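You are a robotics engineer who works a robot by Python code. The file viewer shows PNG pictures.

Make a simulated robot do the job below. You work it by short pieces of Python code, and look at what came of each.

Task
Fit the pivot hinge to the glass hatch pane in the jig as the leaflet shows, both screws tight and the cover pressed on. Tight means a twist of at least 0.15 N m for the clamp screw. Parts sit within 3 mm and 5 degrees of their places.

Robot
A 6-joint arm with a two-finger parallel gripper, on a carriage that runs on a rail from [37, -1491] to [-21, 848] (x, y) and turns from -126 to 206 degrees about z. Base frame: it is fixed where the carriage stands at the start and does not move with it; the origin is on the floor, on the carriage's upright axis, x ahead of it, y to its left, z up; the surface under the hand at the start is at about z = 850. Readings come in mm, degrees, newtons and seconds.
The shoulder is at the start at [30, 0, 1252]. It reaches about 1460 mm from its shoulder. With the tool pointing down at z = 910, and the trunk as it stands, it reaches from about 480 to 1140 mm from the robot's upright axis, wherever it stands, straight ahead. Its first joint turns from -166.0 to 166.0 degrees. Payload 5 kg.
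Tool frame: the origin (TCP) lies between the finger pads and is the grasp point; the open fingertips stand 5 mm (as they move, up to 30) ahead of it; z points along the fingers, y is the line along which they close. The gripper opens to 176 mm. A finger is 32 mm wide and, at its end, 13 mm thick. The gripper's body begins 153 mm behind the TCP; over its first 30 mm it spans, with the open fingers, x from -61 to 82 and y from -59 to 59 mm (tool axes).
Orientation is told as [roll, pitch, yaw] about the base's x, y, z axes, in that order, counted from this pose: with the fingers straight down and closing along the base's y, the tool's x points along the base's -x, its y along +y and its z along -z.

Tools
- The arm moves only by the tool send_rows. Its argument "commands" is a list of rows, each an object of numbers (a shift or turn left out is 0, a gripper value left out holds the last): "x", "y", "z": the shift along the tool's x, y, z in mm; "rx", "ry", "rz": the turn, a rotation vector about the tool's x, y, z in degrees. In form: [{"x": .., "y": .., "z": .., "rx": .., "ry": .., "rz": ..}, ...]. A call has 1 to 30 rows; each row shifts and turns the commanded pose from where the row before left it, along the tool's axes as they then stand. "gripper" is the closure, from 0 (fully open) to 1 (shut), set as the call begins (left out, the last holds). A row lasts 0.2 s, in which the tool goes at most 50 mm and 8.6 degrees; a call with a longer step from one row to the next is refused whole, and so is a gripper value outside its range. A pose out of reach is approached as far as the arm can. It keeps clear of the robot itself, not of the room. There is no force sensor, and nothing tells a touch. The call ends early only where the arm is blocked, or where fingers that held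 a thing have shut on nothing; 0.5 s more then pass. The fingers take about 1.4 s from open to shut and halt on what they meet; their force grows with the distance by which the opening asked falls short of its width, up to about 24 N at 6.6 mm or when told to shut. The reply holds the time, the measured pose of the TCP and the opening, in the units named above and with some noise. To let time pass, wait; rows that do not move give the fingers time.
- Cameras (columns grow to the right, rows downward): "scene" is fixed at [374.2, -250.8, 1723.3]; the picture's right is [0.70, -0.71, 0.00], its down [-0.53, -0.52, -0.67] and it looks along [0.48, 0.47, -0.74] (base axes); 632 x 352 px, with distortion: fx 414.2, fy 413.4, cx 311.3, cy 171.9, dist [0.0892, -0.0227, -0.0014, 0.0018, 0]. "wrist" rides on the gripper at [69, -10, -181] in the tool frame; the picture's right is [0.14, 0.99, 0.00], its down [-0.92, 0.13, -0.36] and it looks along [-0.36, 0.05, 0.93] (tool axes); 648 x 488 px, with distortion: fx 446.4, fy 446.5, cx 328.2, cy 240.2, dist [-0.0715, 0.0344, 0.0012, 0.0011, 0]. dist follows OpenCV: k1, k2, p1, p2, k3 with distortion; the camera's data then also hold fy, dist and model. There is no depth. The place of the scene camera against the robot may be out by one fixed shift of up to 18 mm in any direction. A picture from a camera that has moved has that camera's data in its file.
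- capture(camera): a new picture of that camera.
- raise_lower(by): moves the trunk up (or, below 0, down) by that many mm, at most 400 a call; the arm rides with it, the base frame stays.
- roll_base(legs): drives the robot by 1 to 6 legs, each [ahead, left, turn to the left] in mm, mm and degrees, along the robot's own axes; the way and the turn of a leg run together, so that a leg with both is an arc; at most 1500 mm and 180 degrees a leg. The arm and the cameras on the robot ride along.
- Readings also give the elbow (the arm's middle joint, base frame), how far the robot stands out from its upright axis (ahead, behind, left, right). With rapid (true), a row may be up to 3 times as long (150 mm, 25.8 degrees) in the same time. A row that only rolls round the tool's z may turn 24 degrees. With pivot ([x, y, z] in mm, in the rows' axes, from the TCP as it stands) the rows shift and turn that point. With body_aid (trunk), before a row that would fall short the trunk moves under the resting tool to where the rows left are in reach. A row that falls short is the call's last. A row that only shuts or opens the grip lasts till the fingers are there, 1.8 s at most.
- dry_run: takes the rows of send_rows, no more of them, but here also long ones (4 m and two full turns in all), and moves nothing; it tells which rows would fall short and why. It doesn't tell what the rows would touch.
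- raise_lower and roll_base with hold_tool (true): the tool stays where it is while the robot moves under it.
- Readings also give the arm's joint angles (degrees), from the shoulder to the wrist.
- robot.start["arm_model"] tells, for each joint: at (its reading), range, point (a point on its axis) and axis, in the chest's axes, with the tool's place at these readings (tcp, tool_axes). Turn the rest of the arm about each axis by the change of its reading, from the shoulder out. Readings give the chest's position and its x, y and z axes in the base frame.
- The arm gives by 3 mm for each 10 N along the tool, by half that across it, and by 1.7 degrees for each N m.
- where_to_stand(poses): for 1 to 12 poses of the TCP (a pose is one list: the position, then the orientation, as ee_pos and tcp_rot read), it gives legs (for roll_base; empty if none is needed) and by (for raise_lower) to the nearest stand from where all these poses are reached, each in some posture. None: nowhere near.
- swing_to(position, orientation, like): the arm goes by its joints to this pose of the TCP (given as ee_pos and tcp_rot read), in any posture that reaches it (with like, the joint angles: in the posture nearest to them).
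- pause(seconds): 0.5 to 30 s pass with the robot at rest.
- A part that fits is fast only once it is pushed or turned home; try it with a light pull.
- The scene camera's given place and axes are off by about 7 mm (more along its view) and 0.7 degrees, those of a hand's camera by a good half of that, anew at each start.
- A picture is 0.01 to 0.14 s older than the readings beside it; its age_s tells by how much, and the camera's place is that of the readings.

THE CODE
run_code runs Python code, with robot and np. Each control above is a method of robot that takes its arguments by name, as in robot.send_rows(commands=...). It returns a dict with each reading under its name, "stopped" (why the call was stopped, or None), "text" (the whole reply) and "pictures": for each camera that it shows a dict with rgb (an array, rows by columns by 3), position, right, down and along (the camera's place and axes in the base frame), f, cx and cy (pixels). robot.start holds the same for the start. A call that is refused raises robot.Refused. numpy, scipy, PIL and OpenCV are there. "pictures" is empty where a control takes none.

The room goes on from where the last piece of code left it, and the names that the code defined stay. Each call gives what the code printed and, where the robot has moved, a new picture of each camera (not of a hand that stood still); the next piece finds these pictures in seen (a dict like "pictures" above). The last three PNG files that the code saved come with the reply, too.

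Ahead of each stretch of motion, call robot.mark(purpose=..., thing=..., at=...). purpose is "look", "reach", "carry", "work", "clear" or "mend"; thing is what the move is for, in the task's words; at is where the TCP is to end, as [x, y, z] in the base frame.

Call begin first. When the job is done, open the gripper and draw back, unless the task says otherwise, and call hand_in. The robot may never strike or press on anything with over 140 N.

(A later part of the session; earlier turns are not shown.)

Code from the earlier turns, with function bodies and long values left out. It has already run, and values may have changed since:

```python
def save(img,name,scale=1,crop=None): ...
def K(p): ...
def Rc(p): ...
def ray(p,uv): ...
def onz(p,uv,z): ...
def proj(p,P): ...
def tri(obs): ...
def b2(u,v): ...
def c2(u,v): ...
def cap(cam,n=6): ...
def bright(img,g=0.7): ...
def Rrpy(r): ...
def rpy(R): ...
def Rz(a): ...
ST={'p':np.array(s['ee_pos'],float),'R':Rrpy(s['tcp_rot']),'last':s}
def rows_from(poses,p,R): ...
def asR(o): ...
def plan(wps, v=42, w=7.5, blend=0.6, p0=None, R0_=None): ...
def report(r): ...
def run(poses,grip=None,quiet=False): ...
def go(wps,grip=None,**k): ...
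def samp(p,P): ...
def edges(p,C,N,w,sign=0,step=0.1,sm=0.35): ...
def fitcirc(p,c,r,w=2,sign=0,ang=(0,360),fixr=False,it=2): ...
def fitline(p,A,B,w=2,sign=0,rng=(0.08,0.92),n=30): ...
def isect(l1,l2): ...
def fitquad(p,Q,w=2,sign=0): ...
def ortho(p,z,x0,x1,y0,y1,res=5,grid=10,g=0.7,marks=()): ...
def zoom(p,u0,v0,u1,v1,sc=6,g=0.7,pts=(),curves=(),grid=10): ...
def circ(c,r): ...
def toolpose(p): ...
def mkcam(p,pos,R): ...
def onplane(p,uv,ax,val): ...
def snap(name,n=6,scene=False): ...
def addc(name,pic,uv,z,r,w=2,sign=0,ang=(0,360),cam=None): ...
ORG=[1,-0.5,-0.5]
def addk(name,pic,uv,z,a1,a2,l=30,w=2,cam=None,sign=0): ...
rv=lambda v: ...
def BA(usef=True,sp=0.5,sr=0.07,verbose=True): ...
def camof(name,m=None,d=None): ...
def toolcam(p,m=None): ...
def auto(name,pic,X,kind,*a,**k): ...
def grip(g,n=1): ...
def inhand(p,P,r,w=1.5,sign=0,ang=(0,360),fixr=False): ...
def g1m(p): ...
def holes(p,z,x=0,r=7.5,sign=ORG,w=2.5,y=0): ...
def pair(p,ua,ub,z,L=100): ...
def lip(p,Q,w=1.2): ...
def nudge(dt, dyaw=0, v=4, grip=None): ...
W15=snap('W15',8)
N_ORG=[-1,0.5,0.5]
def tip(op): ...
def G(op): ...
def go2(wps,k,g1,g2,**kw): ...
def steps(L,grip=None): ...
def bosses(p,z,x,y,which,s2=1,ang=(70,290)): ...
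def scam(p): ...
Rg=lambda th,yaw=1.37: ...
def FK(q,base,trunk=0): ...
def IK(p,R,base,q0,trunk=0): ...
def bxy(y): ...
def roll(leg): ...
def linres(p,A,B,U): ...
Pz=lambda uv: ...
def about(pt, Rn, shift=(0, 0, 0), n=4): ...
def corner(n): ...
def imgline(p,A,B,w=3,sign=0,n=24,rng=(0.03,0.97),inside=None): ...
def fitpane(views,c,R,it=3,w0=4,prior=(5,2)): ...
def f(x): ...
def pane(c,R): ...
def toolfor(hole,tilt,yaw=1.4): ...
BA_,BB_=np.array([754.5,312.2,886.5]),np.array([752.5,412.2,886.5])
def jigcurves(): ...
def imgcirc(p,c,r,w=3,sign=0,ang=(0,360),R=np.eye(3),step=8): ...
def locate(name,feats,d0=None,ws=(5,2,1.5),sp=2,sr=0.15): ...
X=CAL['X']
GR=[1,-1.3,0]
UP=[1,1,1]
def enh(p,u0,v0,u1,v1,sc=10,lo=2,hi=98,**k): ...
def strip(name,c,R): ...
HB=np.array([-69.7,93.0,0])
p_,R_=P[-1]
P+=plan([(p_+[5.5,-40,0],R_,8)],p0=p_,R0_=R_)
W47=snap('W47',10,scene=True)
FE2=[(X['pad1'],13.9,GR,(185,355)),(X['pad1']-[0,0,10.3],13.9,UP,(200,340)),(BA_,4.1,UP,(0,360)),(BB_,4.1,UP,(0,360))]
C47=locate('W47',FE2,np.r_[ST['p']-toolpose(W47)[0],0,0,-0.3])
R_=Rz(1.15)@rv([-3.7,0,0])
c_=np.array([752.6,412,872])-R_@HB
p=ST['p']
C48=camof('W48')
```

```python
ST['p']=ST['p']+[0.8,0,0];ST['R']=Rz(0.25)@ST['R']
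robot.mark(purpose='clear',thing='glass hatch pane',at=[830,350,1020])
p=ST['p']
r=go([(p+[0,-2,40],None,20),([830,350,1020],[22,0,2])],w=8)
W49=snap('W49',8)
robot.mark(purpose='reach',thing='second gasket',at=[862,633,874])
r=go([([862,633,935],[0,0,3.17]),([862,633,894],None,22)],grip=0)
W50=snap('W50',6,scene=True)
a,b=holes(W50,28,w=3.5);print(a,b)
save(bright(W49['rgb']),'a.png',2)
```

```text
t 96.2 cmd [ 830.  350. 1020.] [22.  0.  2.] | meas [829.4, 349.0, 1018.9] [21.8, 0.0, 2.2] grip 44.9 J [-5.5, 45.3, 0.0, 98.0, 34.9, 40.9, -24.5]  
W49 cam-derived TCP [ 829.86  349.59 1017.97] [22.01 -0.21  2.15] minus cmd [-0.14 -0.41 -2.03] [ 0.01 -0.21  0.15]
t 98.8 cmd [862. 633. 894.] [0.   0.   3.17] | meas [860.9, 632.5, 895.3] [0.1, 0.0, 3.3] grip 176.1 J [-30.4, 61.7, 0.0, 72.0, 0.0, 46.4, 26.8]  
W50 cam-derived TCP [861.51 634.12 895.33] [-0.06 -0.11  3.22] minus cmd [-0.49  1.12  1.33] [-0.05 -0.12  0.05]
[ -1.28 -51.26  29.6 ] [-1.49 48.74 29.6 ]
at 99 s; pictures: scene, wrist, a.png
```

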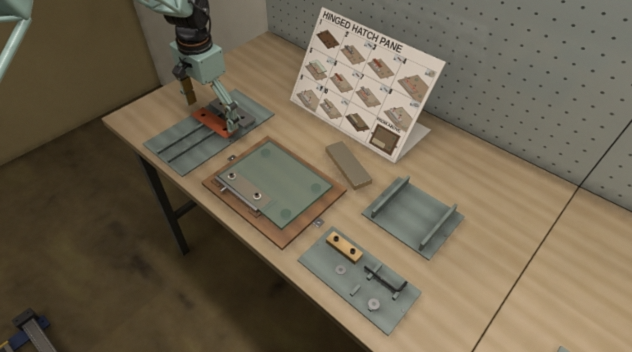

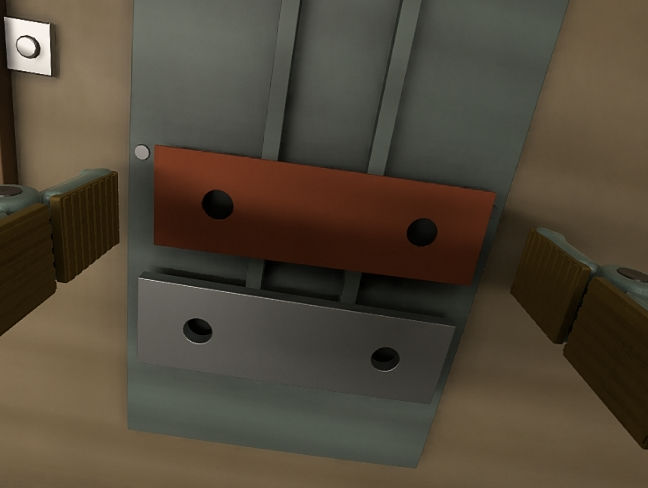

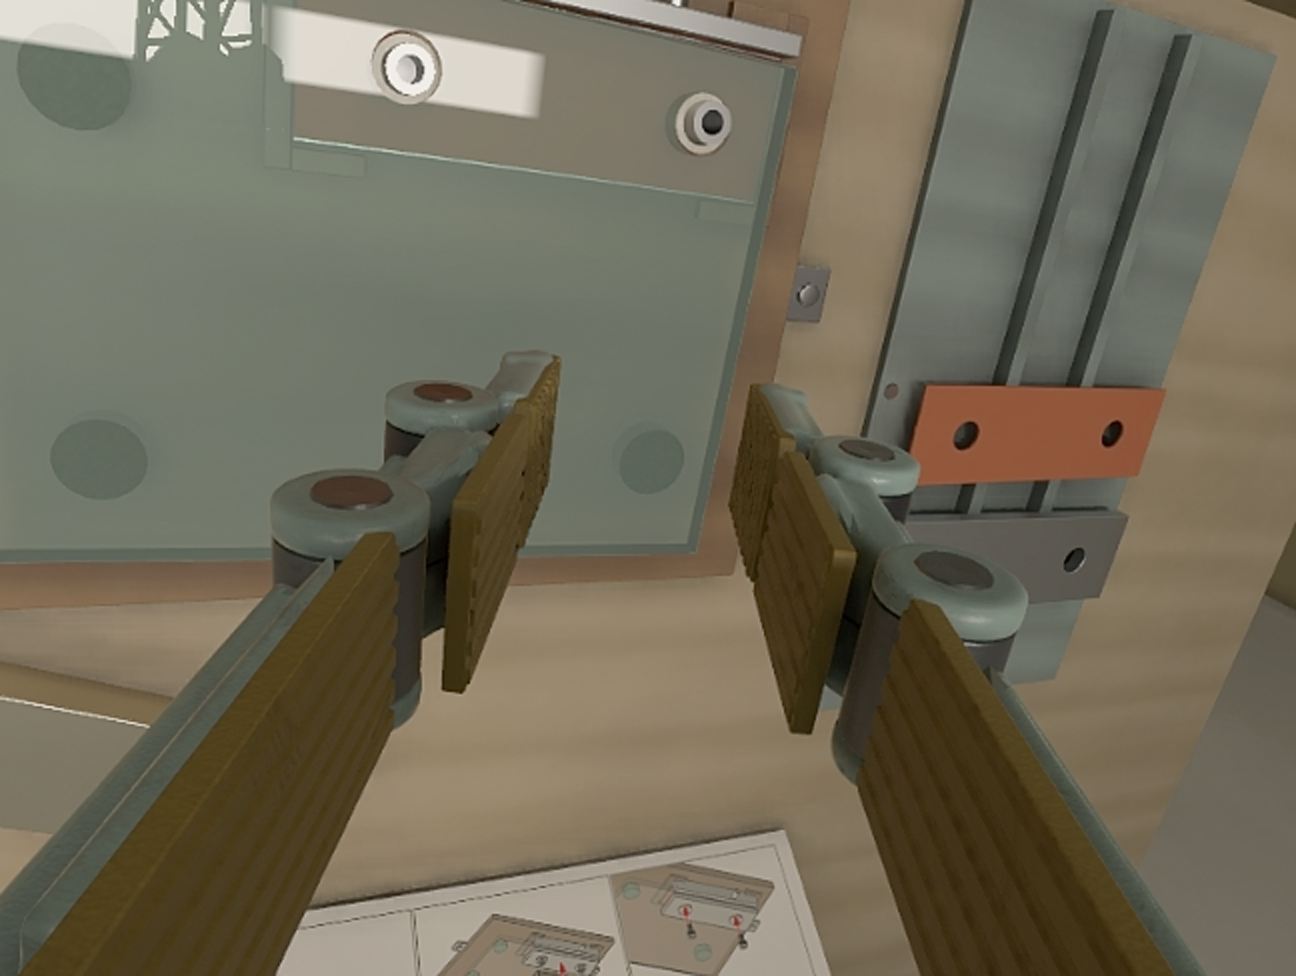

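```python
FE3=[(X['pad2'],13.9,UP,(0,360)),(X['pad3'],13.9,UP,(0,360)),(X['pad1'],13.9,UP,(-80,80)),(X['g2A'],7.45,ORG,(0,360)),(X['g2B'],7.45,ORG,(0,360))]
C49=locate('W49',FE3,[0,0,1,0,0,0],ws=(3,2,1.5))
bA3=fitcirc(C49,onz(C49,c2(410,69),886.5),4.1,1.2,1);bB3=fitcirc(C49,onz(C49,c2(712,122),886.5),4.1,1.2,1);print(bA3,bB3)
r=nudge([-1.0,-1.0,21],v=11)
r=grip(1.0)
W51=snap('W51',4);a,b=holes(W51,8);print(a,b)
assert 158<r['grip_width']<164 and 6<a[2]<10
gh=(a+b)/2
robot.mark(purpose='carry',thing='second gasket',at=[754,361,892])
p=ST['p'];OFF=np.array([-0.5,0.3,0.3]);m=(bA3[0]+bB3[0])/2;t=np.array([m[0]+gh[0],m[1]-gh[1],0])
r=go([([p[0],p[1],925],None,22),(t+[0,0,925]-OFF,[0,0,1.25]),(t+[0,0,886.5+gh[2]+2+3.5]-OFF,None,14)],v=40)
W52=snap('W52',10);print(holes(W52,8))
save(np.hstack([zoom(W52,180,185,240,245,10,0.5),zoom(W52,405,215,465,275,10,0.5)]),'b.png')
```

```text
W49 d [-0.93 -0.5   0.55  0.04 -0.06 -0.15] tcp [ 828.93  349.09 1018.52] [22.04 -0.26  2.  ] minus cmd [-1.07 -0.91 -1.48] [ 0.05 -0.26 -0.  ] res [(45, 0.11), (45, 0.1), (20, 0.31), (45, 0.19), (45, 0.29)]
(array([754.04, 311.31, 886.5 ]), np.float64(4.038952786272892), np.float64(0.05866557931374783)) (array([752.15, 411.37, 886.5 ]), np.float64(4.060600177463216), np.float64(0.04950502465163176))
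t 100.0 cmd [863.05 632.06 873.  ] [0.   0.   3.17] | meas [861.6, 631.9, 873.6] [0.1, 0.0, 3.3] grip 176.1 J [-30.2, 63.0, 0.0, 71.8, 0.0, 45.1, 26.6]  
t 101.0 cmd [863.05 632.06 873.  ] [0.   0.   3.17] | meas [861.9, 632.2, 873.9] [0.2, 0.0, 3.3] grip 162.4 J [-30.2, 63.0, 0.0, 71.8, 0.1, 45.1, 26.5]  
W51 cam-derived TCP [862.76 632.52 875.05] [ 0.12 -0.1   3.18] minus cmd [-0.29  0.47  2.05] [ 0.12 -0.1   0.01]
[ -0.54 -50.25   8.55] [-0.37 49.75  8.55]
t 104.0 cmd [753.14 361.29 900.25] [0.   0.   1.25] | meas [752.4, 361.9, 902.5] [-0.1, 0.1, 1.7] grip 162.4 J [-16.5, 49.0, 0.0, 106.2, -0.3, 24.8, 14.7]  
W52 cam-derived TCP [754.3  361.8  901.45] [-0.12 -0.06  1.63] minus cmd [1.16 0.5  1.2 ] [-0.12 -0.06  0.38]
(array([ -0.55, -50.23,   8.47]), array([-0.39, 49.77,  8.47]))
at 104 s; pictures: scene, wrist, b.png
```

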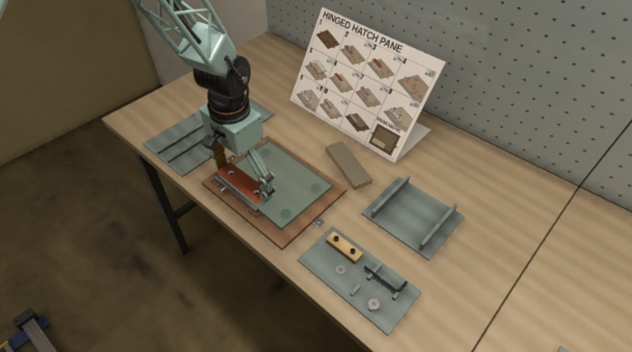

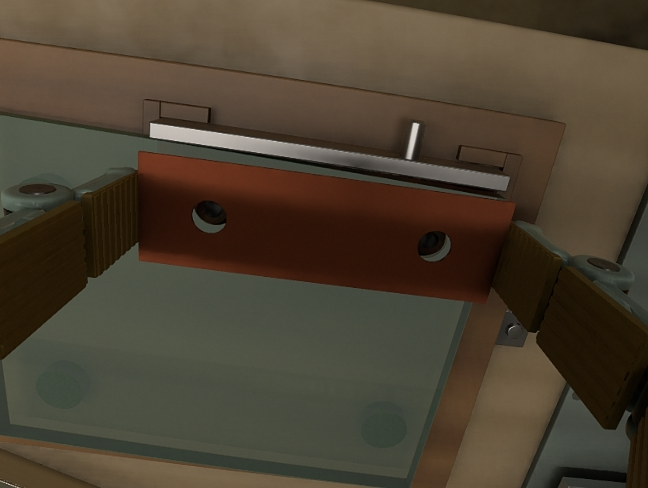

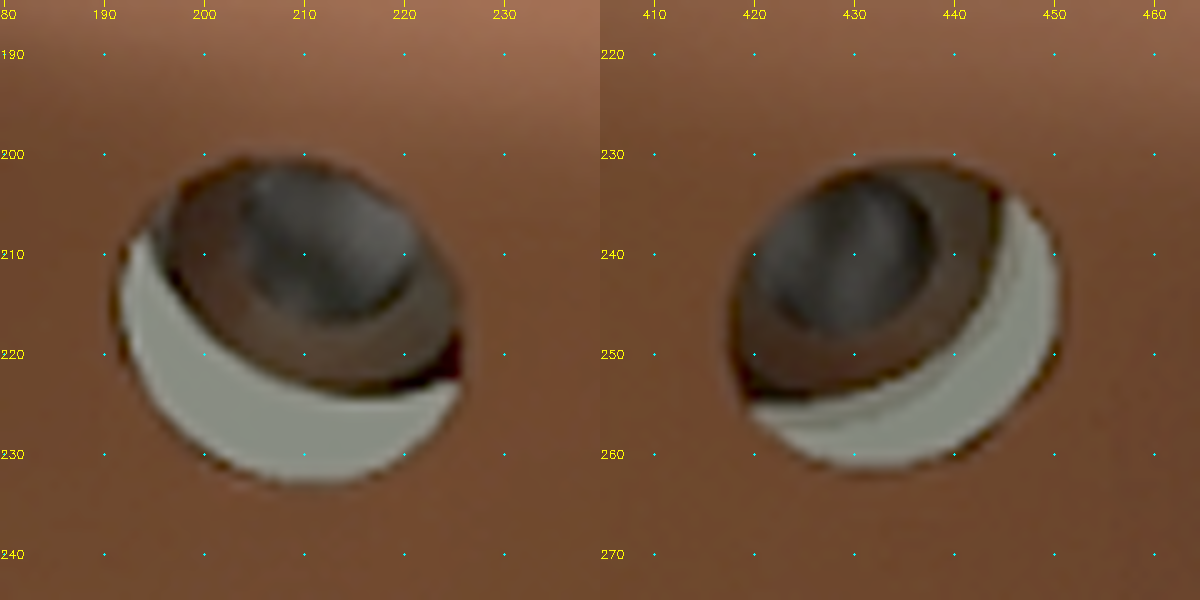

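```python
A_,B_=pair(W52,(212.6,208.3),(429.2,239.8),14);a,b=holes(W52,8);print(A_,B_)
d=(A_+B_-a-b)/2;dy=np.degrees(((B_-A_)[0]-(b-a)[0])/100);print(d,dy)
assert np.abs(d[:2]).max()<3
g=d[2]-2
r=go([(ST['p']+ST['R']@[0.85*d[0],0.85*d[1],g-1.5],Rz(0.9*dy)@ST['R'],3.5),(ST['p']+ST['R']@[0.85*d[0],0.85*d[1],g+4.3],None,3.5)])
W53=snap('W53',8);print(holes(W53,6.2,x=-0.5,r=4.1,sign=1,w=1.5))
save(np.hstack([zoom(W53,180,185,240,245,10,0.5),zoom(W53,405,215,465,275,10,0.5)]),'b.png')
```

```text
[  0.82 -50.53  16.55] [-0.49 49.46 16.55]
[ 0.63 -0.3   8.08] -0.8367286019037411
t 105.3 cmd [752.61 361.03 889.87] [0.  0.  0.5] | meas [752.5, 363.2, 892.4] [-0.2, -0.3, 0.7] grip 162.4 J [-16.6, 49.7, 0.0, 106.5, -0.8, 23.6, 16.3]  
W53 cam-derived TCP [753.94 362.94 891.06] [-0.23 -0.33  0.55] minus cmd [1.33 1.91 1.19] [-0.23 -0.33  0.05]
(array([ -0.82, -50.49,   5.8 ]), array([-0.21, 49.51,  5.8 ]))
at 105 s; pictures: scene, wrist, b.png
```

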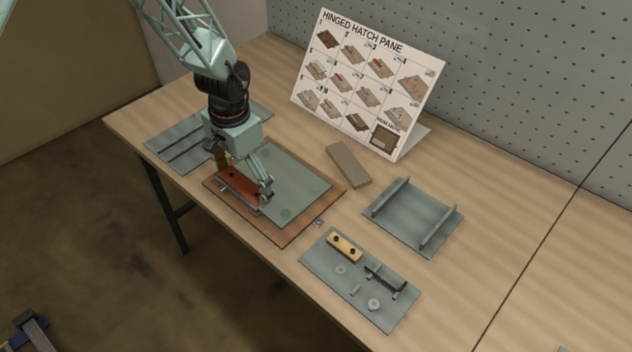

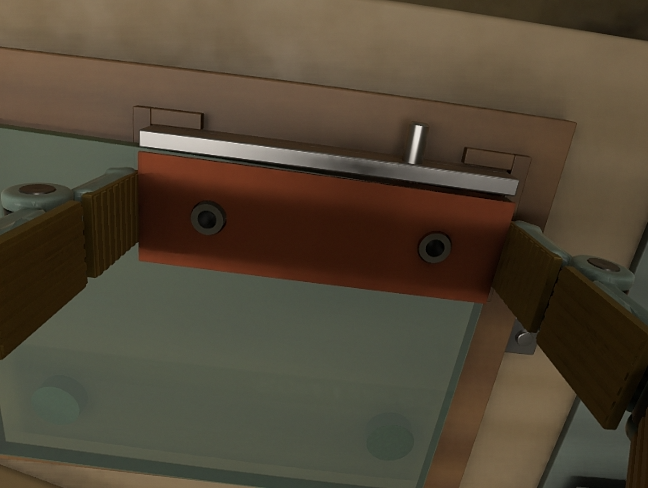

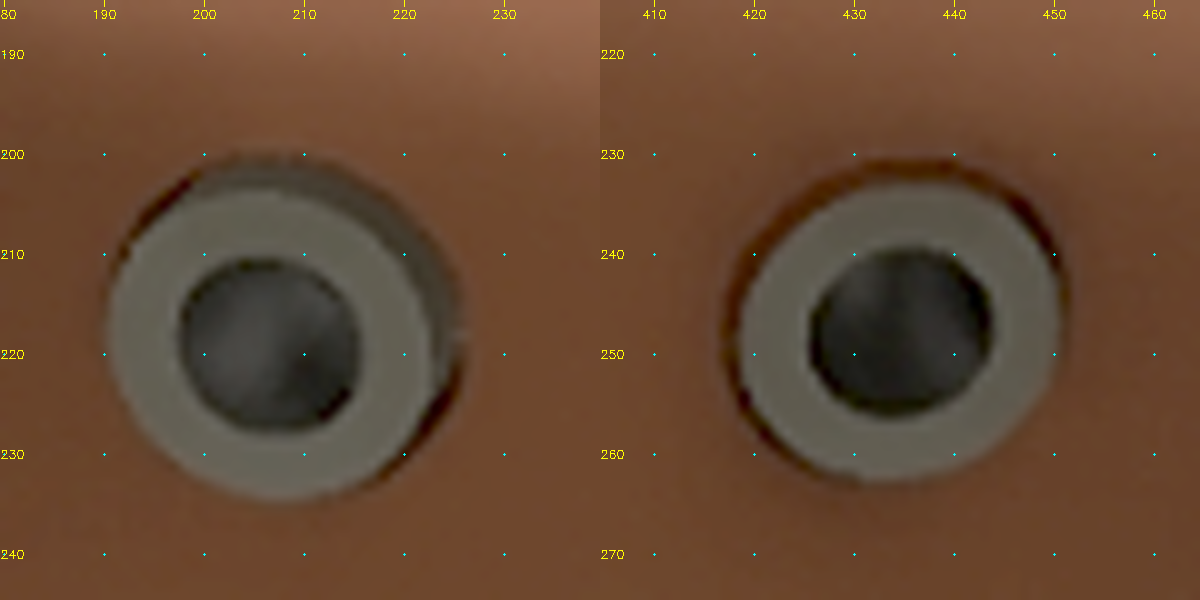

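```python
robot.mark(purpose='clear',thing='second gasket',at=[753,361,930])
grip(0.0)
W54=snap('W54',8);A_,B_=holes(W54,5.8,x=-0.5,r=4.1,sign=1,w=2);print(A_,B_)
tc=toolcam(W54);m=(A_+B_)/2;z=m[2]+4.5
l1=fitline(tc,[m[0]+20,m[1]-81,z],[m[0]-22,m[1]-81,z],2,N_ORG);l2=fitline(tc,[m[0]-22,m[1]+81,z],[m[0]+20,m[1]+81,z],2,N_ORG);print(l1,l2)
CMDB=[(ST['p']+ST['R']@A_,ST['p']+ST['R']@B_)]
a_,b_=pair(W52,(212.6,208.3),(429.2,239.8),14);CMDB.append((W52['cmd'][0]+W52['cmd'][1]@a_,W52['cmd'][0]+W52['cmd'][1]@b_));print(CMDB)
robot.mark(purpose='reach',thing='clamp plate',at=[931,631,878])
p=ST['p']
r=go([([p[0],p[1],930],None,25),([932.6,630.3,925],[0,0,1.3]),([932.6,630.3,876.5],None,16)])
W55=snap('W55',6);print(holes(W55,6,sign=1,w=2.5))
save(zoom(W54,100,90,560,320,3,0.5,grid=20),'a.png');save(zoom(W55,100,90,560,320,3,0.5,grid=20),'b.png')
```

```text
t 106.0 cmd [752.61 361.03 889.87] [0.  0.  0.5] | meas [751.8, 361.5, 892.3] [0.1, -0.3, 0.7] grip 176.0 J [-16.4, 49.8, 0.0, 106.6, 0.0, 23.4, 15.4]  
W54 cam-derived TCP [751.67 361.17 891.56] [ 0.13 -0.19  0.7 ] minus cmd [-0.94  0.14  1.69] [ 0.13 -0.19  0.21]
[ -1.49 -50.13   5.02] [-0.82 49.87  5.02]
(array([ 18.84, -80.93,   9.52]), array([-23.16, -80.62,   9.52]), np.float64(0.047554694578221854)) (array([-23.16,  81.02,   9.52]), array([18.84, 81.38,  9.52]), np.float64(0.042711444396708945))
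[(array([754.54, 310.91, 884.85]), array([753.  , 410.9 , 884.85])), (array([753.43, 310.76, 883.7 ]), array([752.55, 410.76, 883.7 ]))]
t 109.2 cmd [932.6 630.3 876.5] [0.  0.  1.3] | meas [931.7, 631.3, 877.1] [0.1, -0.1, 1.6] grip 176.0 J [-28.2, 68.0, 0.0, 58.5, 0.2, 53.3, 26.2]  
W55 cam-derived TCP [933.17 632.   876.63] [ 0.23 -0.16  1.62] minus cmd [0.57 1.7  0.13] [ 0.24 -0.15  0.32]
(array([ -0.62, -50.22,   4.62]), array([-0.87, 49.78,  4.62]))
at 109 s; pictures: scene, wrist, a.png, b.png
```

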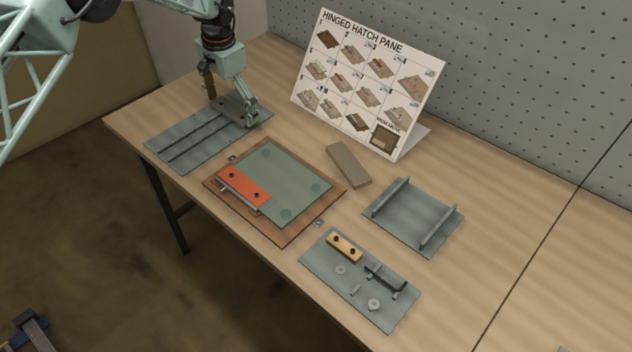

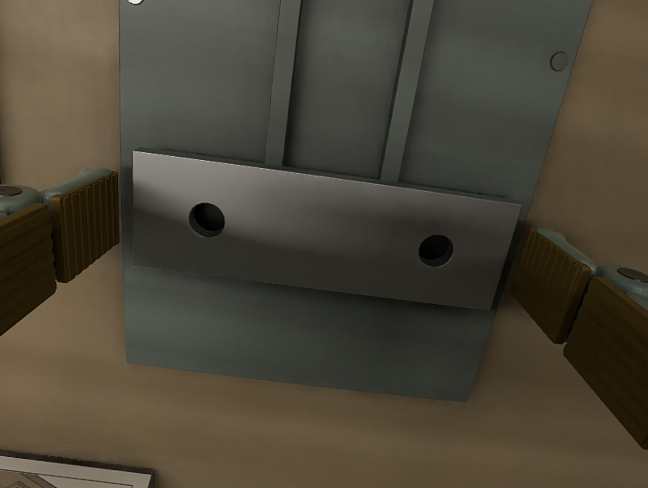

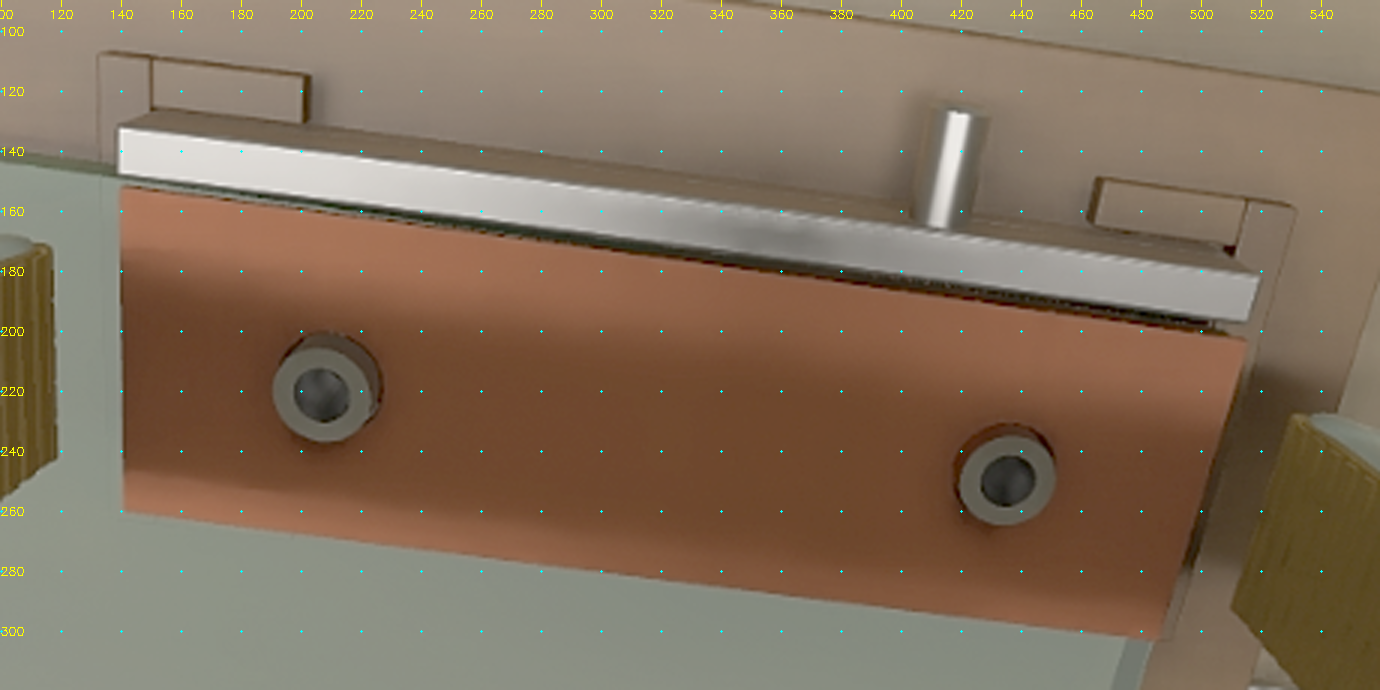

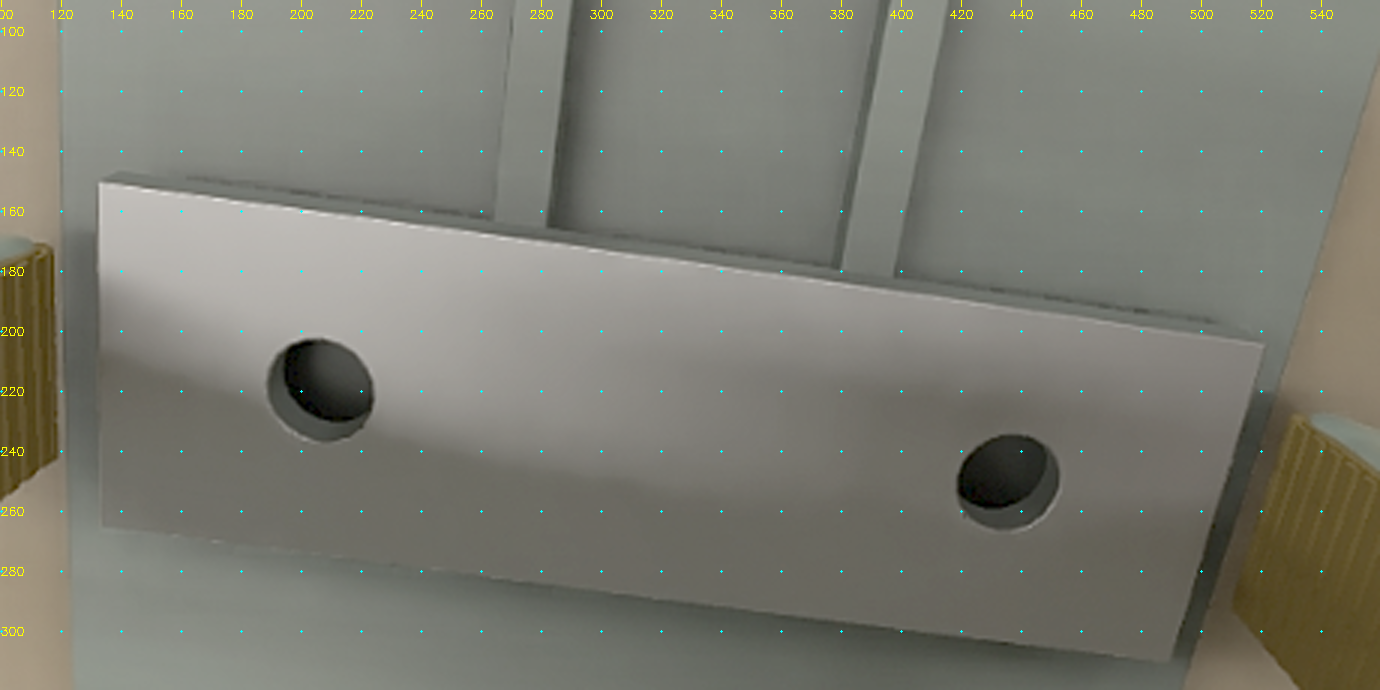

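```python
def lipfit(p,m,yaw=0,w=1.5):
    # m: guess of the mid point between the boss tops (tool frame)
    tc=toolcam(p);o=tc['position'];Q=np.array([[34,81.7,2.5],[27.3,81.7,2.5],[27.3,-81.7,2.5],[34,-81.7,2.5]])@Rz(yaw).T+m
    for k in range(2):
        Ls=[fitline(tc,Q[i],Q[(i+1)%4],w if k==0 else 0.7,[1,1,1],rng=(0.25,0.75) if i%2==0 else (0.03,0.97)) for i in range(4)]
        e1=(Ls[0][0]+Ls[0][1])/2;e2=(Ls[2][0]+Ls[2][1])/2;dr=Ls[3][1]-Ls[3][0];dr/=np.linalg.norm(dr);nn_=np.array([dr[1],-dr[0],0])
        Ls[0]=(e1,e1+nn_);Ls[2]=(e2,e2+nn_);Q=np.array([isect(Ls[i-1],Ls[i]) for i in range(4)])
    k=163.4/np.linalg.norm(Q[0]-Q[3]);return o+(Q[3]-o)*k,o+(Q[0]-o)*k
def frame(a,b):
    y=(b-a)/np.linalg.norm(b-a);return (a+b)/2,np.array([[y[1],-y[0],0],y,[0,0,1]]).T
A_,B_=holes(W54,5.8,x=-0.5,r=4.1,sign=1,w=2);la,lb=lipfit(W54,(A_+B_)/2,-0.4);o_,F_=frame(la,lb);LA,LB=F_.T@(A_-o_),F_.T@(B_-o_);print(LA,LB)
def bosslip(p,m,yaw=0,w=2):
    o_,F_=frame(*lipfit(p,np.array(m,float),yaw,w));return o_+F_@LA,o_+F_@LB
print(bosslip(W52,[0,-0.5,16.5],0.7),bosslip(W15,[0.7,0.2,-8.1]),holes(W15,-8,x=1,r=4.1,sign=1,w=2))
r=grip(1.0)
W56=snap('W56',6);a,b=holes(W56,4.6,x=-0.7,sign=1,w=1.2);print(a,b)
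assert 158<r['grip_width']<167
gh=(a+b)/2;PH=(a,b)
robot.mark(purpose='carry',thing='clamp plate',at=[753,361,895])
p=ST['p'];t=np.array([753.4+gh[0],360.85-gh[1],0])
r=go([([p[0],p[1],928],None,22),(t+[0,0,928],[0,0,0.72+np.degrees((a[0]-b[0])/100)]),(t+[0,0,884.6+gh[2]+8+3.5],None,14)],v=40)
W57=snap('W57',10);print(holes(W57,4.6,x=-0.7,sign=1,w=1.2));A_,B_=bosslip(W57,[-0.7,0,16.2]);print(A_,B_)
save(zoom(toolcam(W57),100,90,560,320,3,0.5,grid=20,curves=[circ(A_,7),circ(B_,7)]),'b.png')
```

```text
[-33.66 -51.14  -4.35] [-33.96  48.86  -4.35]
(array([  0.3 , -51.65,  19.02]), array([-0.92, 48.35, 19.02])) (array([ -0.29, -50.84,  -5.5 ]), array([-0.3 , 49.16, -5.5 ])) (array([  0.15, -49.74,  -8.25]), array([ 0.27, 50.26, -8.25]))
t 110.2 cmd [932.6 630.3 876.5] [0.  0.  1.3] | meas [931.4, 631.5, 877.5] [0.0, -0.1, 1.6] grip 163.8 J [-28.2, 68.0, 0.0, 58.4, 0.0, 53.4, 26.3]  
W56 cam-derived TCP [932.23 631.99 876.82] [ 0.09 -0.17  1.57] minus cmd [-0.37  1.69  0.32] [ 0.09 -0.17  0.27]
[  0.54 -50.01   5.02] [ 0.09 49.98  5.02]
t 113.4 cmd [753.72 360.87 901.12] [0.   0.   0.98] | meas [754.9, 363.1, 901.2] [0.1, 0.0, 1.2] grip 163.8 J [-16.5, 49.2, 0.0, 106.0, 0.0, 24.8, 15.0]  
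W57 cam-derived TCP [756.18 363.44 901.32] [ 0.03 -0.09  1.19] minus cmd [2.46 2.57 0.2 ] [ 0.03 -0.09  0.21]
(array([  0.31, -49.95,   5.21]), array([-0.04, 50.05,  5.21]))
[  2.03 -51.38  14.55] [ 1.73 48.62 14.55]
at 113 s; pictures: scene, wrist, b.png
```

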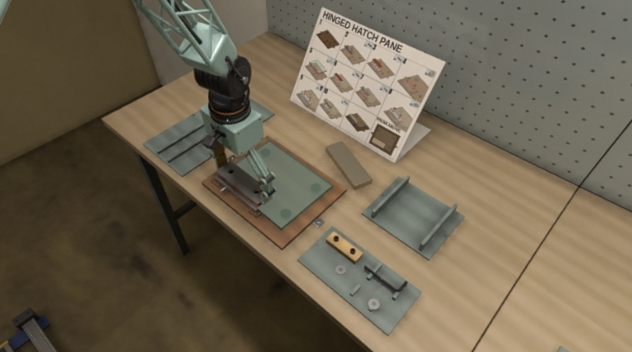

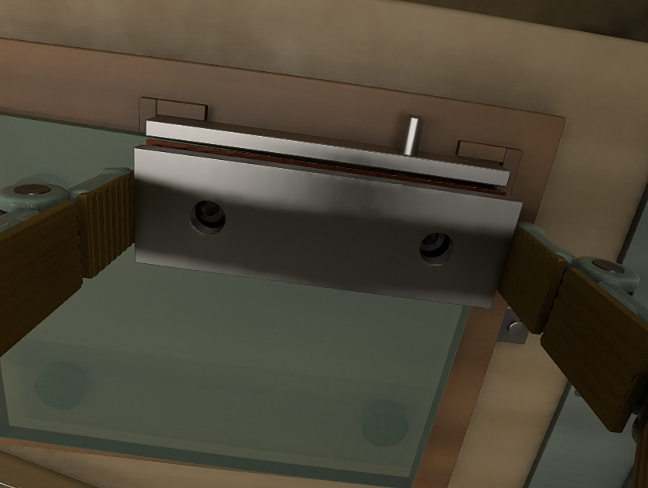

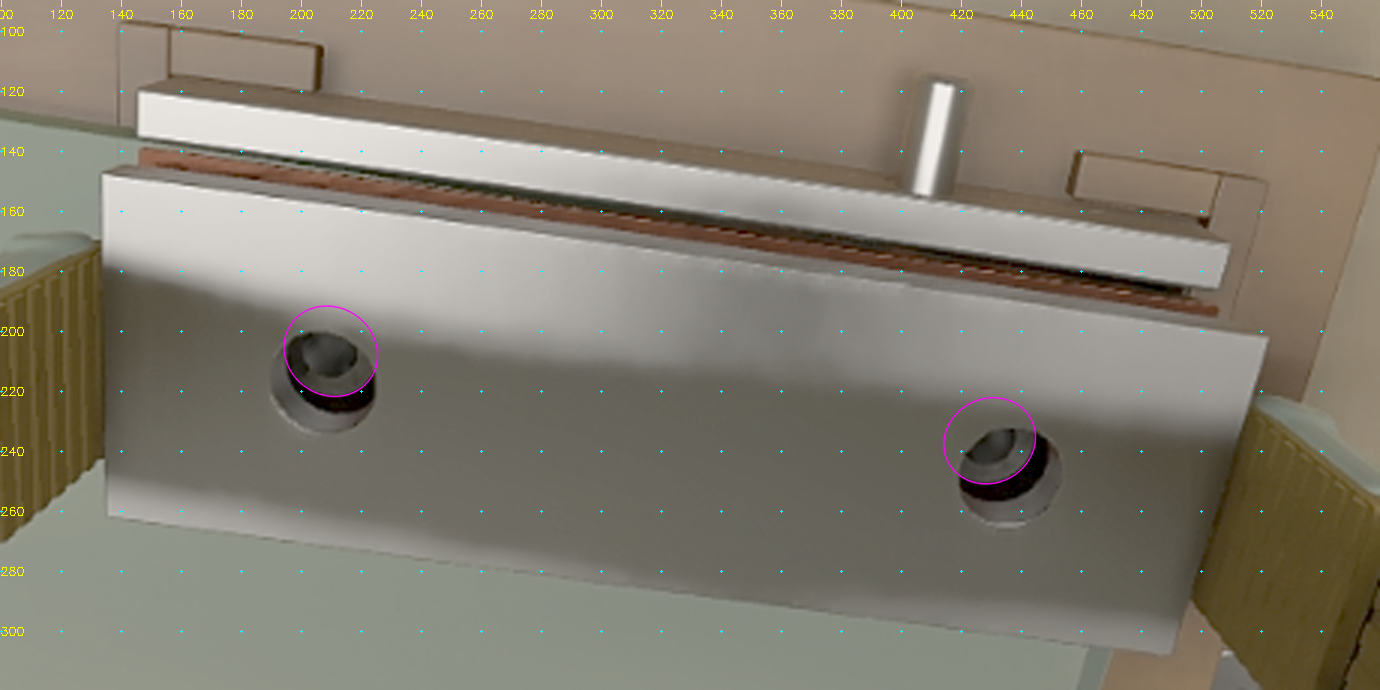

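```python
tc=toolcam(W57)
a1=fitcirc(tc,A_,7,0.7,[-1,-1,-1],ang=(130,260),fixr=True);a2=fitcirc(tc,A_,4.1,0.7,UP,ang=(90,280),fixr=True)
b1=fitcirc(tc,B_,7,0.7,[-1,-1,-1],ang=(85,205),fixr=True);b2_=fitcirc(tc,B_,4.1,0.7,UP,ang=(75,215),fixr=True)
print(a1,a2,b1,b2_)
A2,B2=pair(W57,proj(tc,(a1[0]+a2[0])/2),proj(tc,(b1[0]+b2_[0])/2),15);print(A2,B2)
a,b=holes(W57,5.1,x=0.2,sign=1,w=0.8);print(a,b)
ab=fitcirc(tc,a+[0,0,8],7.5,0.7,UP,ang=(140,270),fixr=True);bb=fitcirc(tc,b+[0,0,8],7.5,0.7,UP,ang=(80,205),fixr=True);print(ab,bb)
cv=[circ(A2,7),circ(B2,7),circ(a+[0,0,8],7.5),circ(b+[0,0,8],7.5)]
save(np.hstack([zoom(tc,180,185,240,245,10,0.5,curves=cv),zoom(tc,405,215,465,275,10,0.5,curves=cv)]),'b.png')
```

```text
(array([  2.12, -51.39,  14.55]), 7, np.float64(0.04511652341297623)) (array([  2.09, -51.53,  14.55]), 4.1, np.float64(0.07700109362501717)) (array([ 1.91, 48.4 , 14.55]), 7, np.float64(0.017771977843398457)) (array([ 1.93, 48.42, 14.55]), 4.1, np.float64(0.05031321043699455))
[  2.02 -51.52  14.8 ] [ 1.84 48.48 14.8 ]
[  0.33 -49.96   5.17] [-0.03 50.04  5.17]
(array([  0.33, -50.13,  13.17]), 7.5, np.float64(0.03576717571988741)) (array([-0.04, 50.3 , 13.17]), 7.5, np.float64(0.04021015561918606))
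at 113 s; pictures: b.png
```

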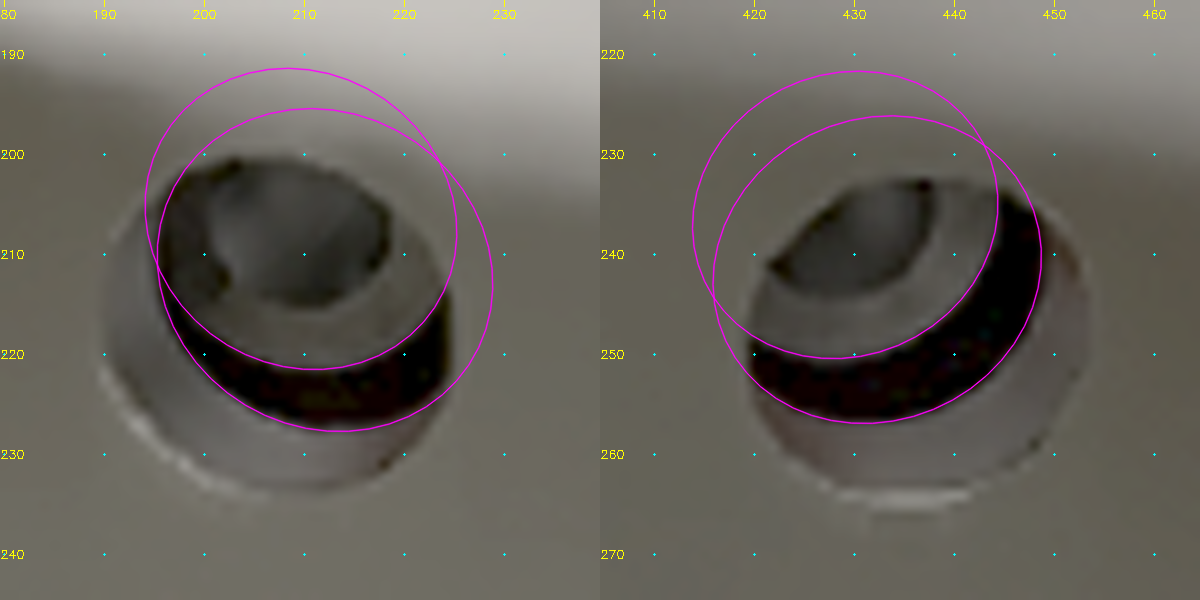

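```python
r=steps([[1.78,-1.56,1.0],[0,0,1.6],[-0.4,0.35,1.0],[-0.4,0.35,1.2]])
W58=snap('W58',10);tc=toolcam(W58)
a,b=holes(W58,5.1,x=0.2,sign=1,w=0.8);print(a,b);A_,B_=bosslip(W58,[0.2,0,10.5]);print(A_,B_)
save(np.hstack([zoom(tc,180,185,240,245,10,0.5),zoom(tc,405,215,465,275,10,0.5)]),'b.png')
```

```text
t 114.4 cmd [752.75 359.99 896.32] [0.   0.   0.98] | meas [752.4, 360.6, 898.2] [0.1, -0.1, 1.2] grip 163.8 J [-16.4, 49.3, 0.0, 106.4, -0.1, 24.2, 14.9]  
W58 cam-derived TCP [753.52 360.12 898.52] [ 0.04 -0.17  1.22] minus cmd [0.77 0.13 2.2 ] [ 0.04 -0.17  0.24]
[  0.3  -49.95   5.22] [-0.06 50.05  5.22]
[ -0.23 -51.8   11.67] [-0.45 48.2  11.67]
at 114 s; pictures: scene, wrist, b.png
```

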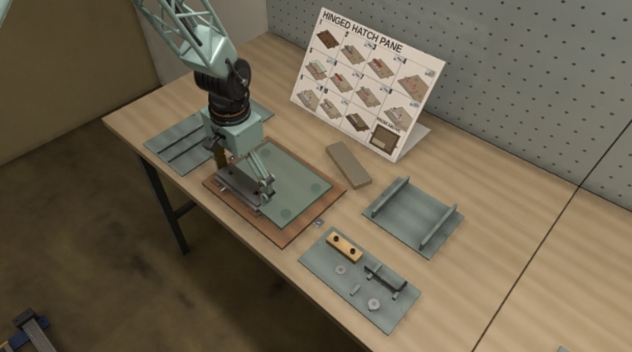

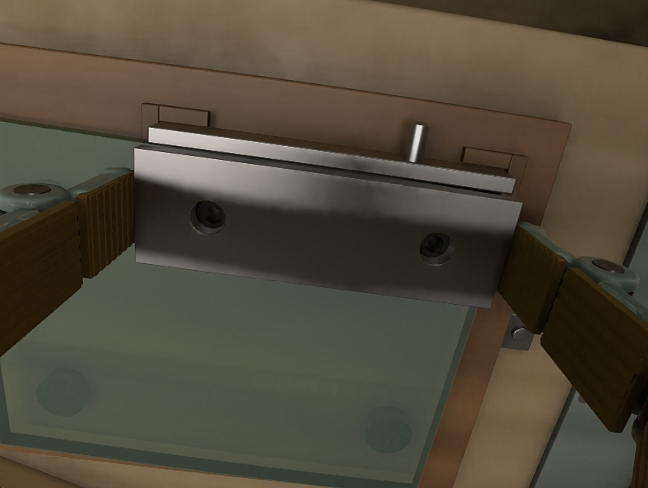

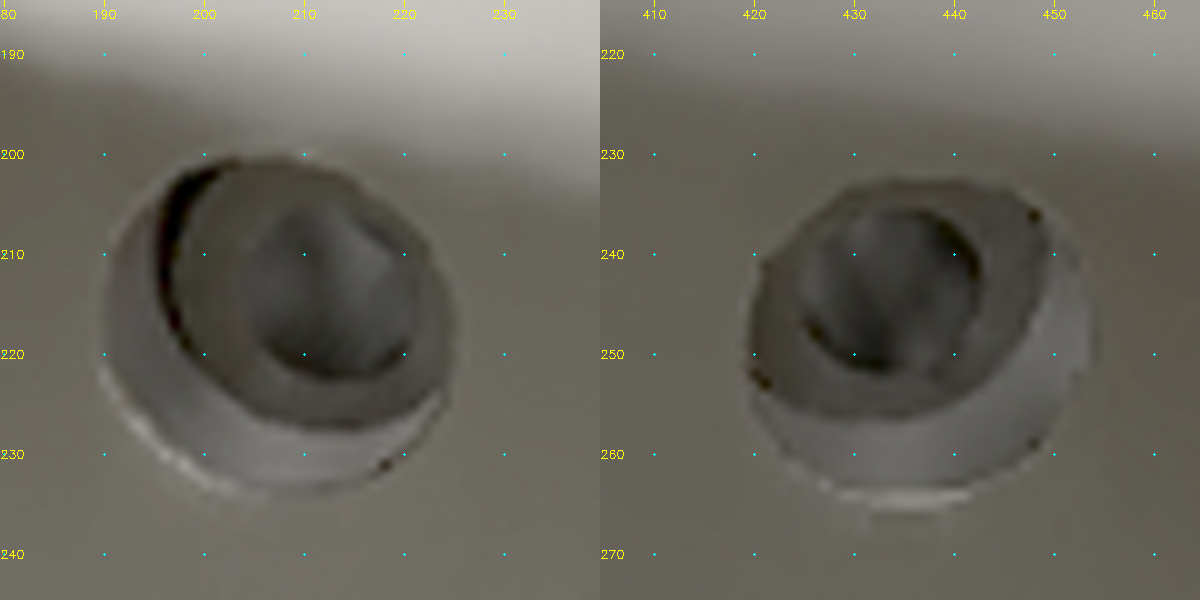

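```python
A_,B_=pair(W58,(212.5,213.7),(433.6,244.0),13);print(A_,B_)
print(fitcirc(tc,A_,7,0.5,[-1,-1,-1],ang=(250,320),fixr=True),fitcirc(tc,A_,4.1,0.5,[1,0.3,-0.9],fixr=True),fitcirc(tc,B_,4.1,0.5,[1,0.3,-0.9],fixr=True))
cv=[circ(A_,7),circ(B_,7),circ(A_,4.1),circ(B_,4.1)]
save(np.hstack([enh(tc,180,185,240,245,10,curves=cv),enh(tc,405,215,465,275,10,curves=cv)]),'b.png')
```

```text
[ -0.17 -49.43  12.05] [-0.66 50.57 12.05]
(array([ -0.13, -49.18,  12.05]), 7, np.float64(0.06227698365987333)) (array([ -0.18, -49.02,  12.05]), 4.1, np.float64(0.18603353128154332)) (array([-0.5 , 50.63, 12.05]), 4.1, np.float64(0.07068887243556077))
at 114 s; pictures: b.png
```

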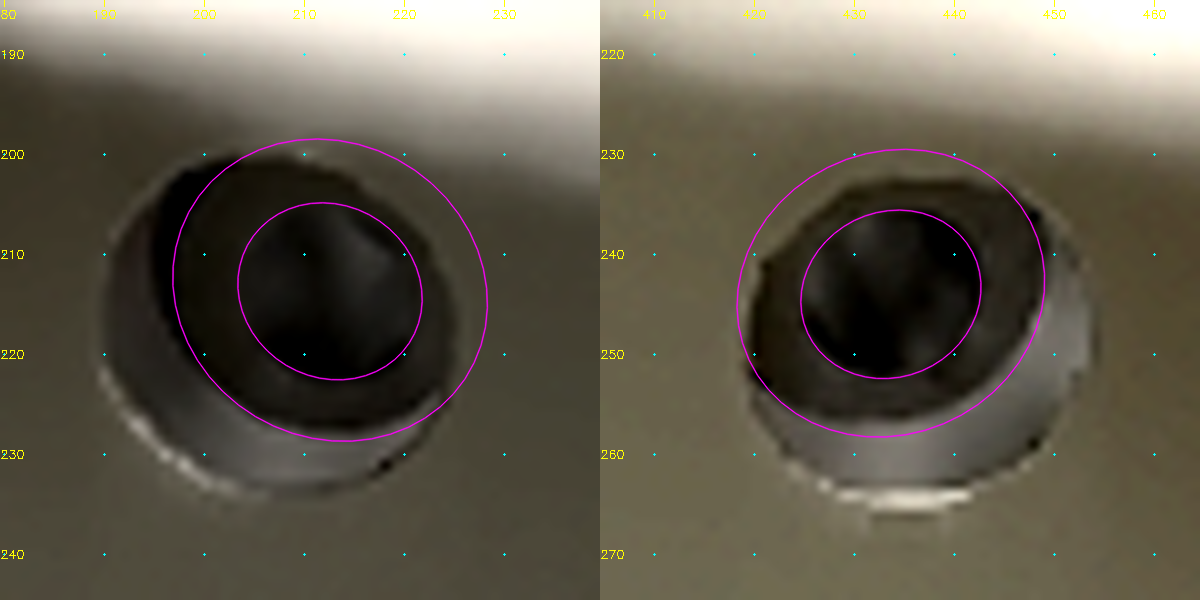

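```python
r=steps([[-0.45,0.45,0],[-0.45,0.45,0.4],[0,0,1.2],[0,0,0.8]])
W59=snap('W59',10);tc=toolcam(W59)
a,b=holes(W59,5.1,x=0.2,sign=1,w=0.8);print(a,b);print(holes(W59,9,x=0.2,r=4.1,sign=1,w=1.2))
save(np.hstack([zoom(tc,180,185,240,245,10,0.5),zoom(tc,405,215,465,275,10,0.5)]),'b.png')
```

```text
t 115.5 cmd [753.64 360.9  893.92] [0.   0.   0.98] | meas [752.8, 361.0, 895.6] [-0.3, -0.1, 1.2] grip 163.8 J [-16.5, 49.5, 0.0, 106.3, -0.5, 24.0, 15.3]  
W59 cam-derived TCP [754.57 360.72 894.99] [-0.15 -0.18  1.15] minus cmd [ 0.93 -0.19  1.07] [-0.15 -0.18  0.17]
[  0.19 -50.08   5.71] [-0.15 49.92  5.71]
(array([  0.17, -49.56,   8.8 ]), array([-0.29, 50.44,  8.8 ]))
at 116 s; pictures: scene, wrist, b.png
```

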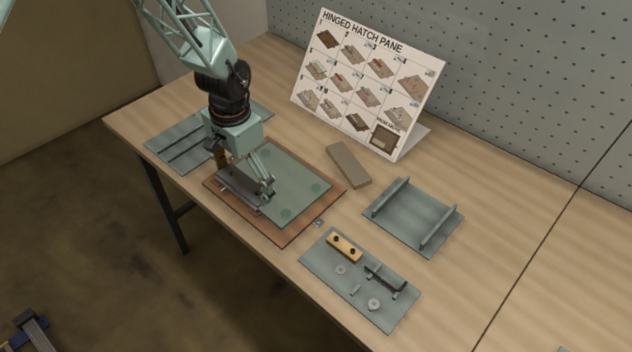

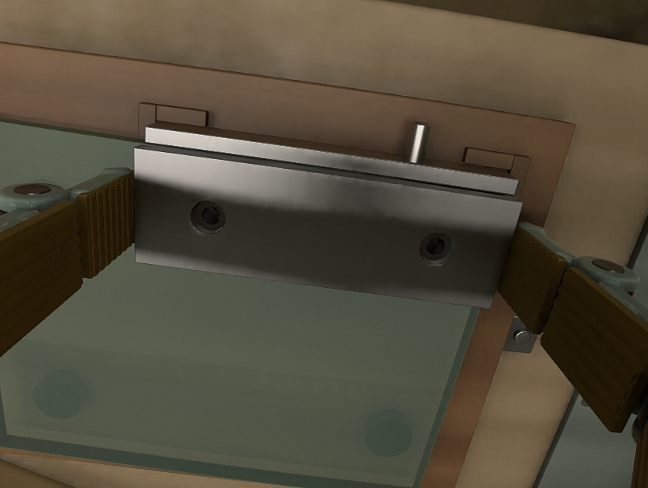

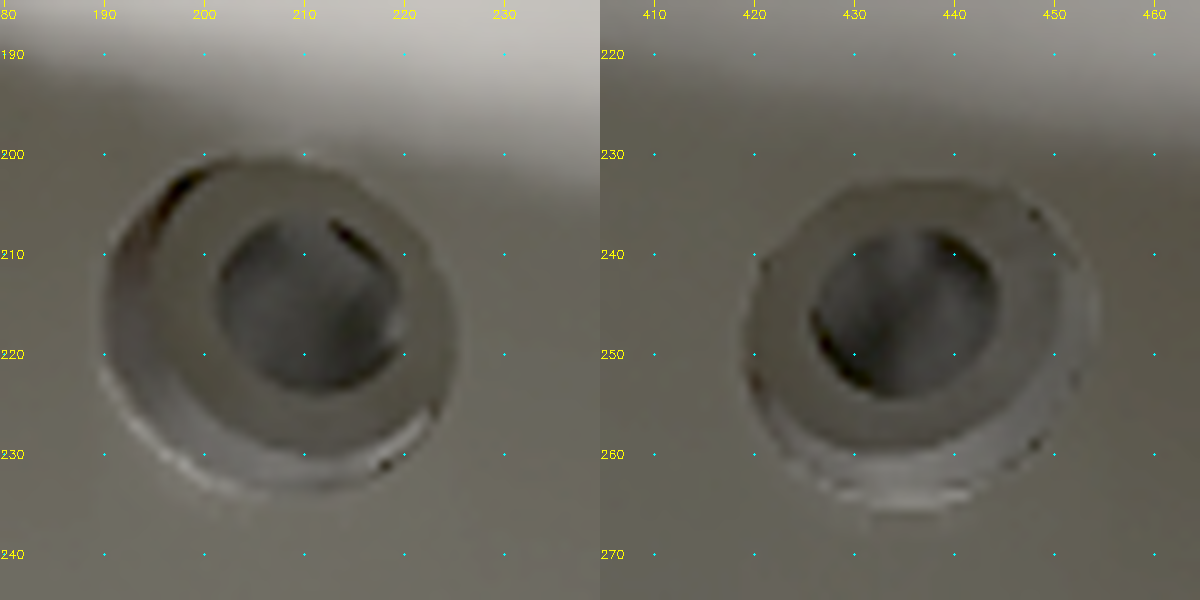

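```python
robot.mark(purpose='clear',thing='clamp plate',at=[753,335,935])
grip(0.0)
W60=snap('W60',8);print(holes(W60,5.1,x=0.2,sign=1,w=1.2));A_,B_=holes(W60,8.5,x=0.2,r=4.1,sign=1,w=1.5);print(A_,B_)
CMDB.append((ST['p']+ST['R']@A_,ST['p']+ST['R']@B_));CMDB.append((W57['cmd'][0]+W57['cmd'][1]@A2,W57['cmd'][0]+W57['cmd'][1]@B2));print(np.array(CMDB))
p=ST['p']
go([([p[0],p[1]-25,940],None,30)])
W61=snap('W61',8)
robot.mark(purpose='reach',thing='first washer',at=[754,23,885])
OFF=np.array([0.0,0.8,1.2])
r=go([(np.array([754.2,50,940])-OFF,[0,0,1.0]),(np.array([754.2,23.2,900])-OFF,None,25)],grip=G(34))
W62=snap('W62',8)
save(zoom(W62,230,130,420,320,6),'a.png');save(bright(W61['rgb']),'b.png',2)
```

```text
t 116.3 cmd [753.64 360.9  893.92] [0.   0.   0.98] | meas [752.8, 361.0, 895.5] [-0.3, -0.1, 1.2] grip 175.9 J [-16.5, 49.5, 0.0, 106.3, -0.6, 24.1, 15.5]  
W60 cam-derived TCP [754.55 360.67 894.97] [-0.22 -0.17  1.12] minus cmd [ 0.91 -0.23  1.05] [-0.22 -0.17  0.14]
(array([  0.29, -50.25,   6.12]), array([ 0.55, 49.75,  6.12]))
[  0.21 -49.52   8.84] [-0.27 50.48  8.84]
[[[754.54 310.91 884.85]
  [753.   410.9  884.85]]

 [[753.43 310.76 883.7 ]
  [752.55 410.76 883.7 ]]

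 [[754.27 311.39 885.08]
  [753.05 411.38 885.08]]

 [[752.57 309.32 886.32]
  [751.05 409.31 886.32]]]
t 117.4 cmd [753.64 335.9  940.  ] [0.   0.   0.98] | meas [751.6, 337.2, 939.5] [-0.2, -0.2, 1.2] grip 175.9 J [-14.7, 45.9, 0.0, 107.4, -0.3, 26.5, 13.4]  
W61 cam-derived TCP [753.48 336.7  939.04] [-0.04 -0.29  1.24] minus cmd [-0.16  0.79 -0.96] [-0.03 -0.29  0.26]
t 119.8 cmd [754.2  22.4 898.8] [0. 0. 1.] | meas [755.5, 22.8, 899.7] [0.1, -0.1, 1.2] grip 33.9 J [9.7, 48.5, 0.0, 108.7, 0.6, 22.7, -11.8]  
W62 cam-derived TCP [755.18  22.5  899.47] [ 0.17 -0.2   1.28] minus cmd [0.98 0.1  0.67] [ 0.18 -0.2   0.28]
at 120 s; pictures: scene, wrist, a.png, b.png
```

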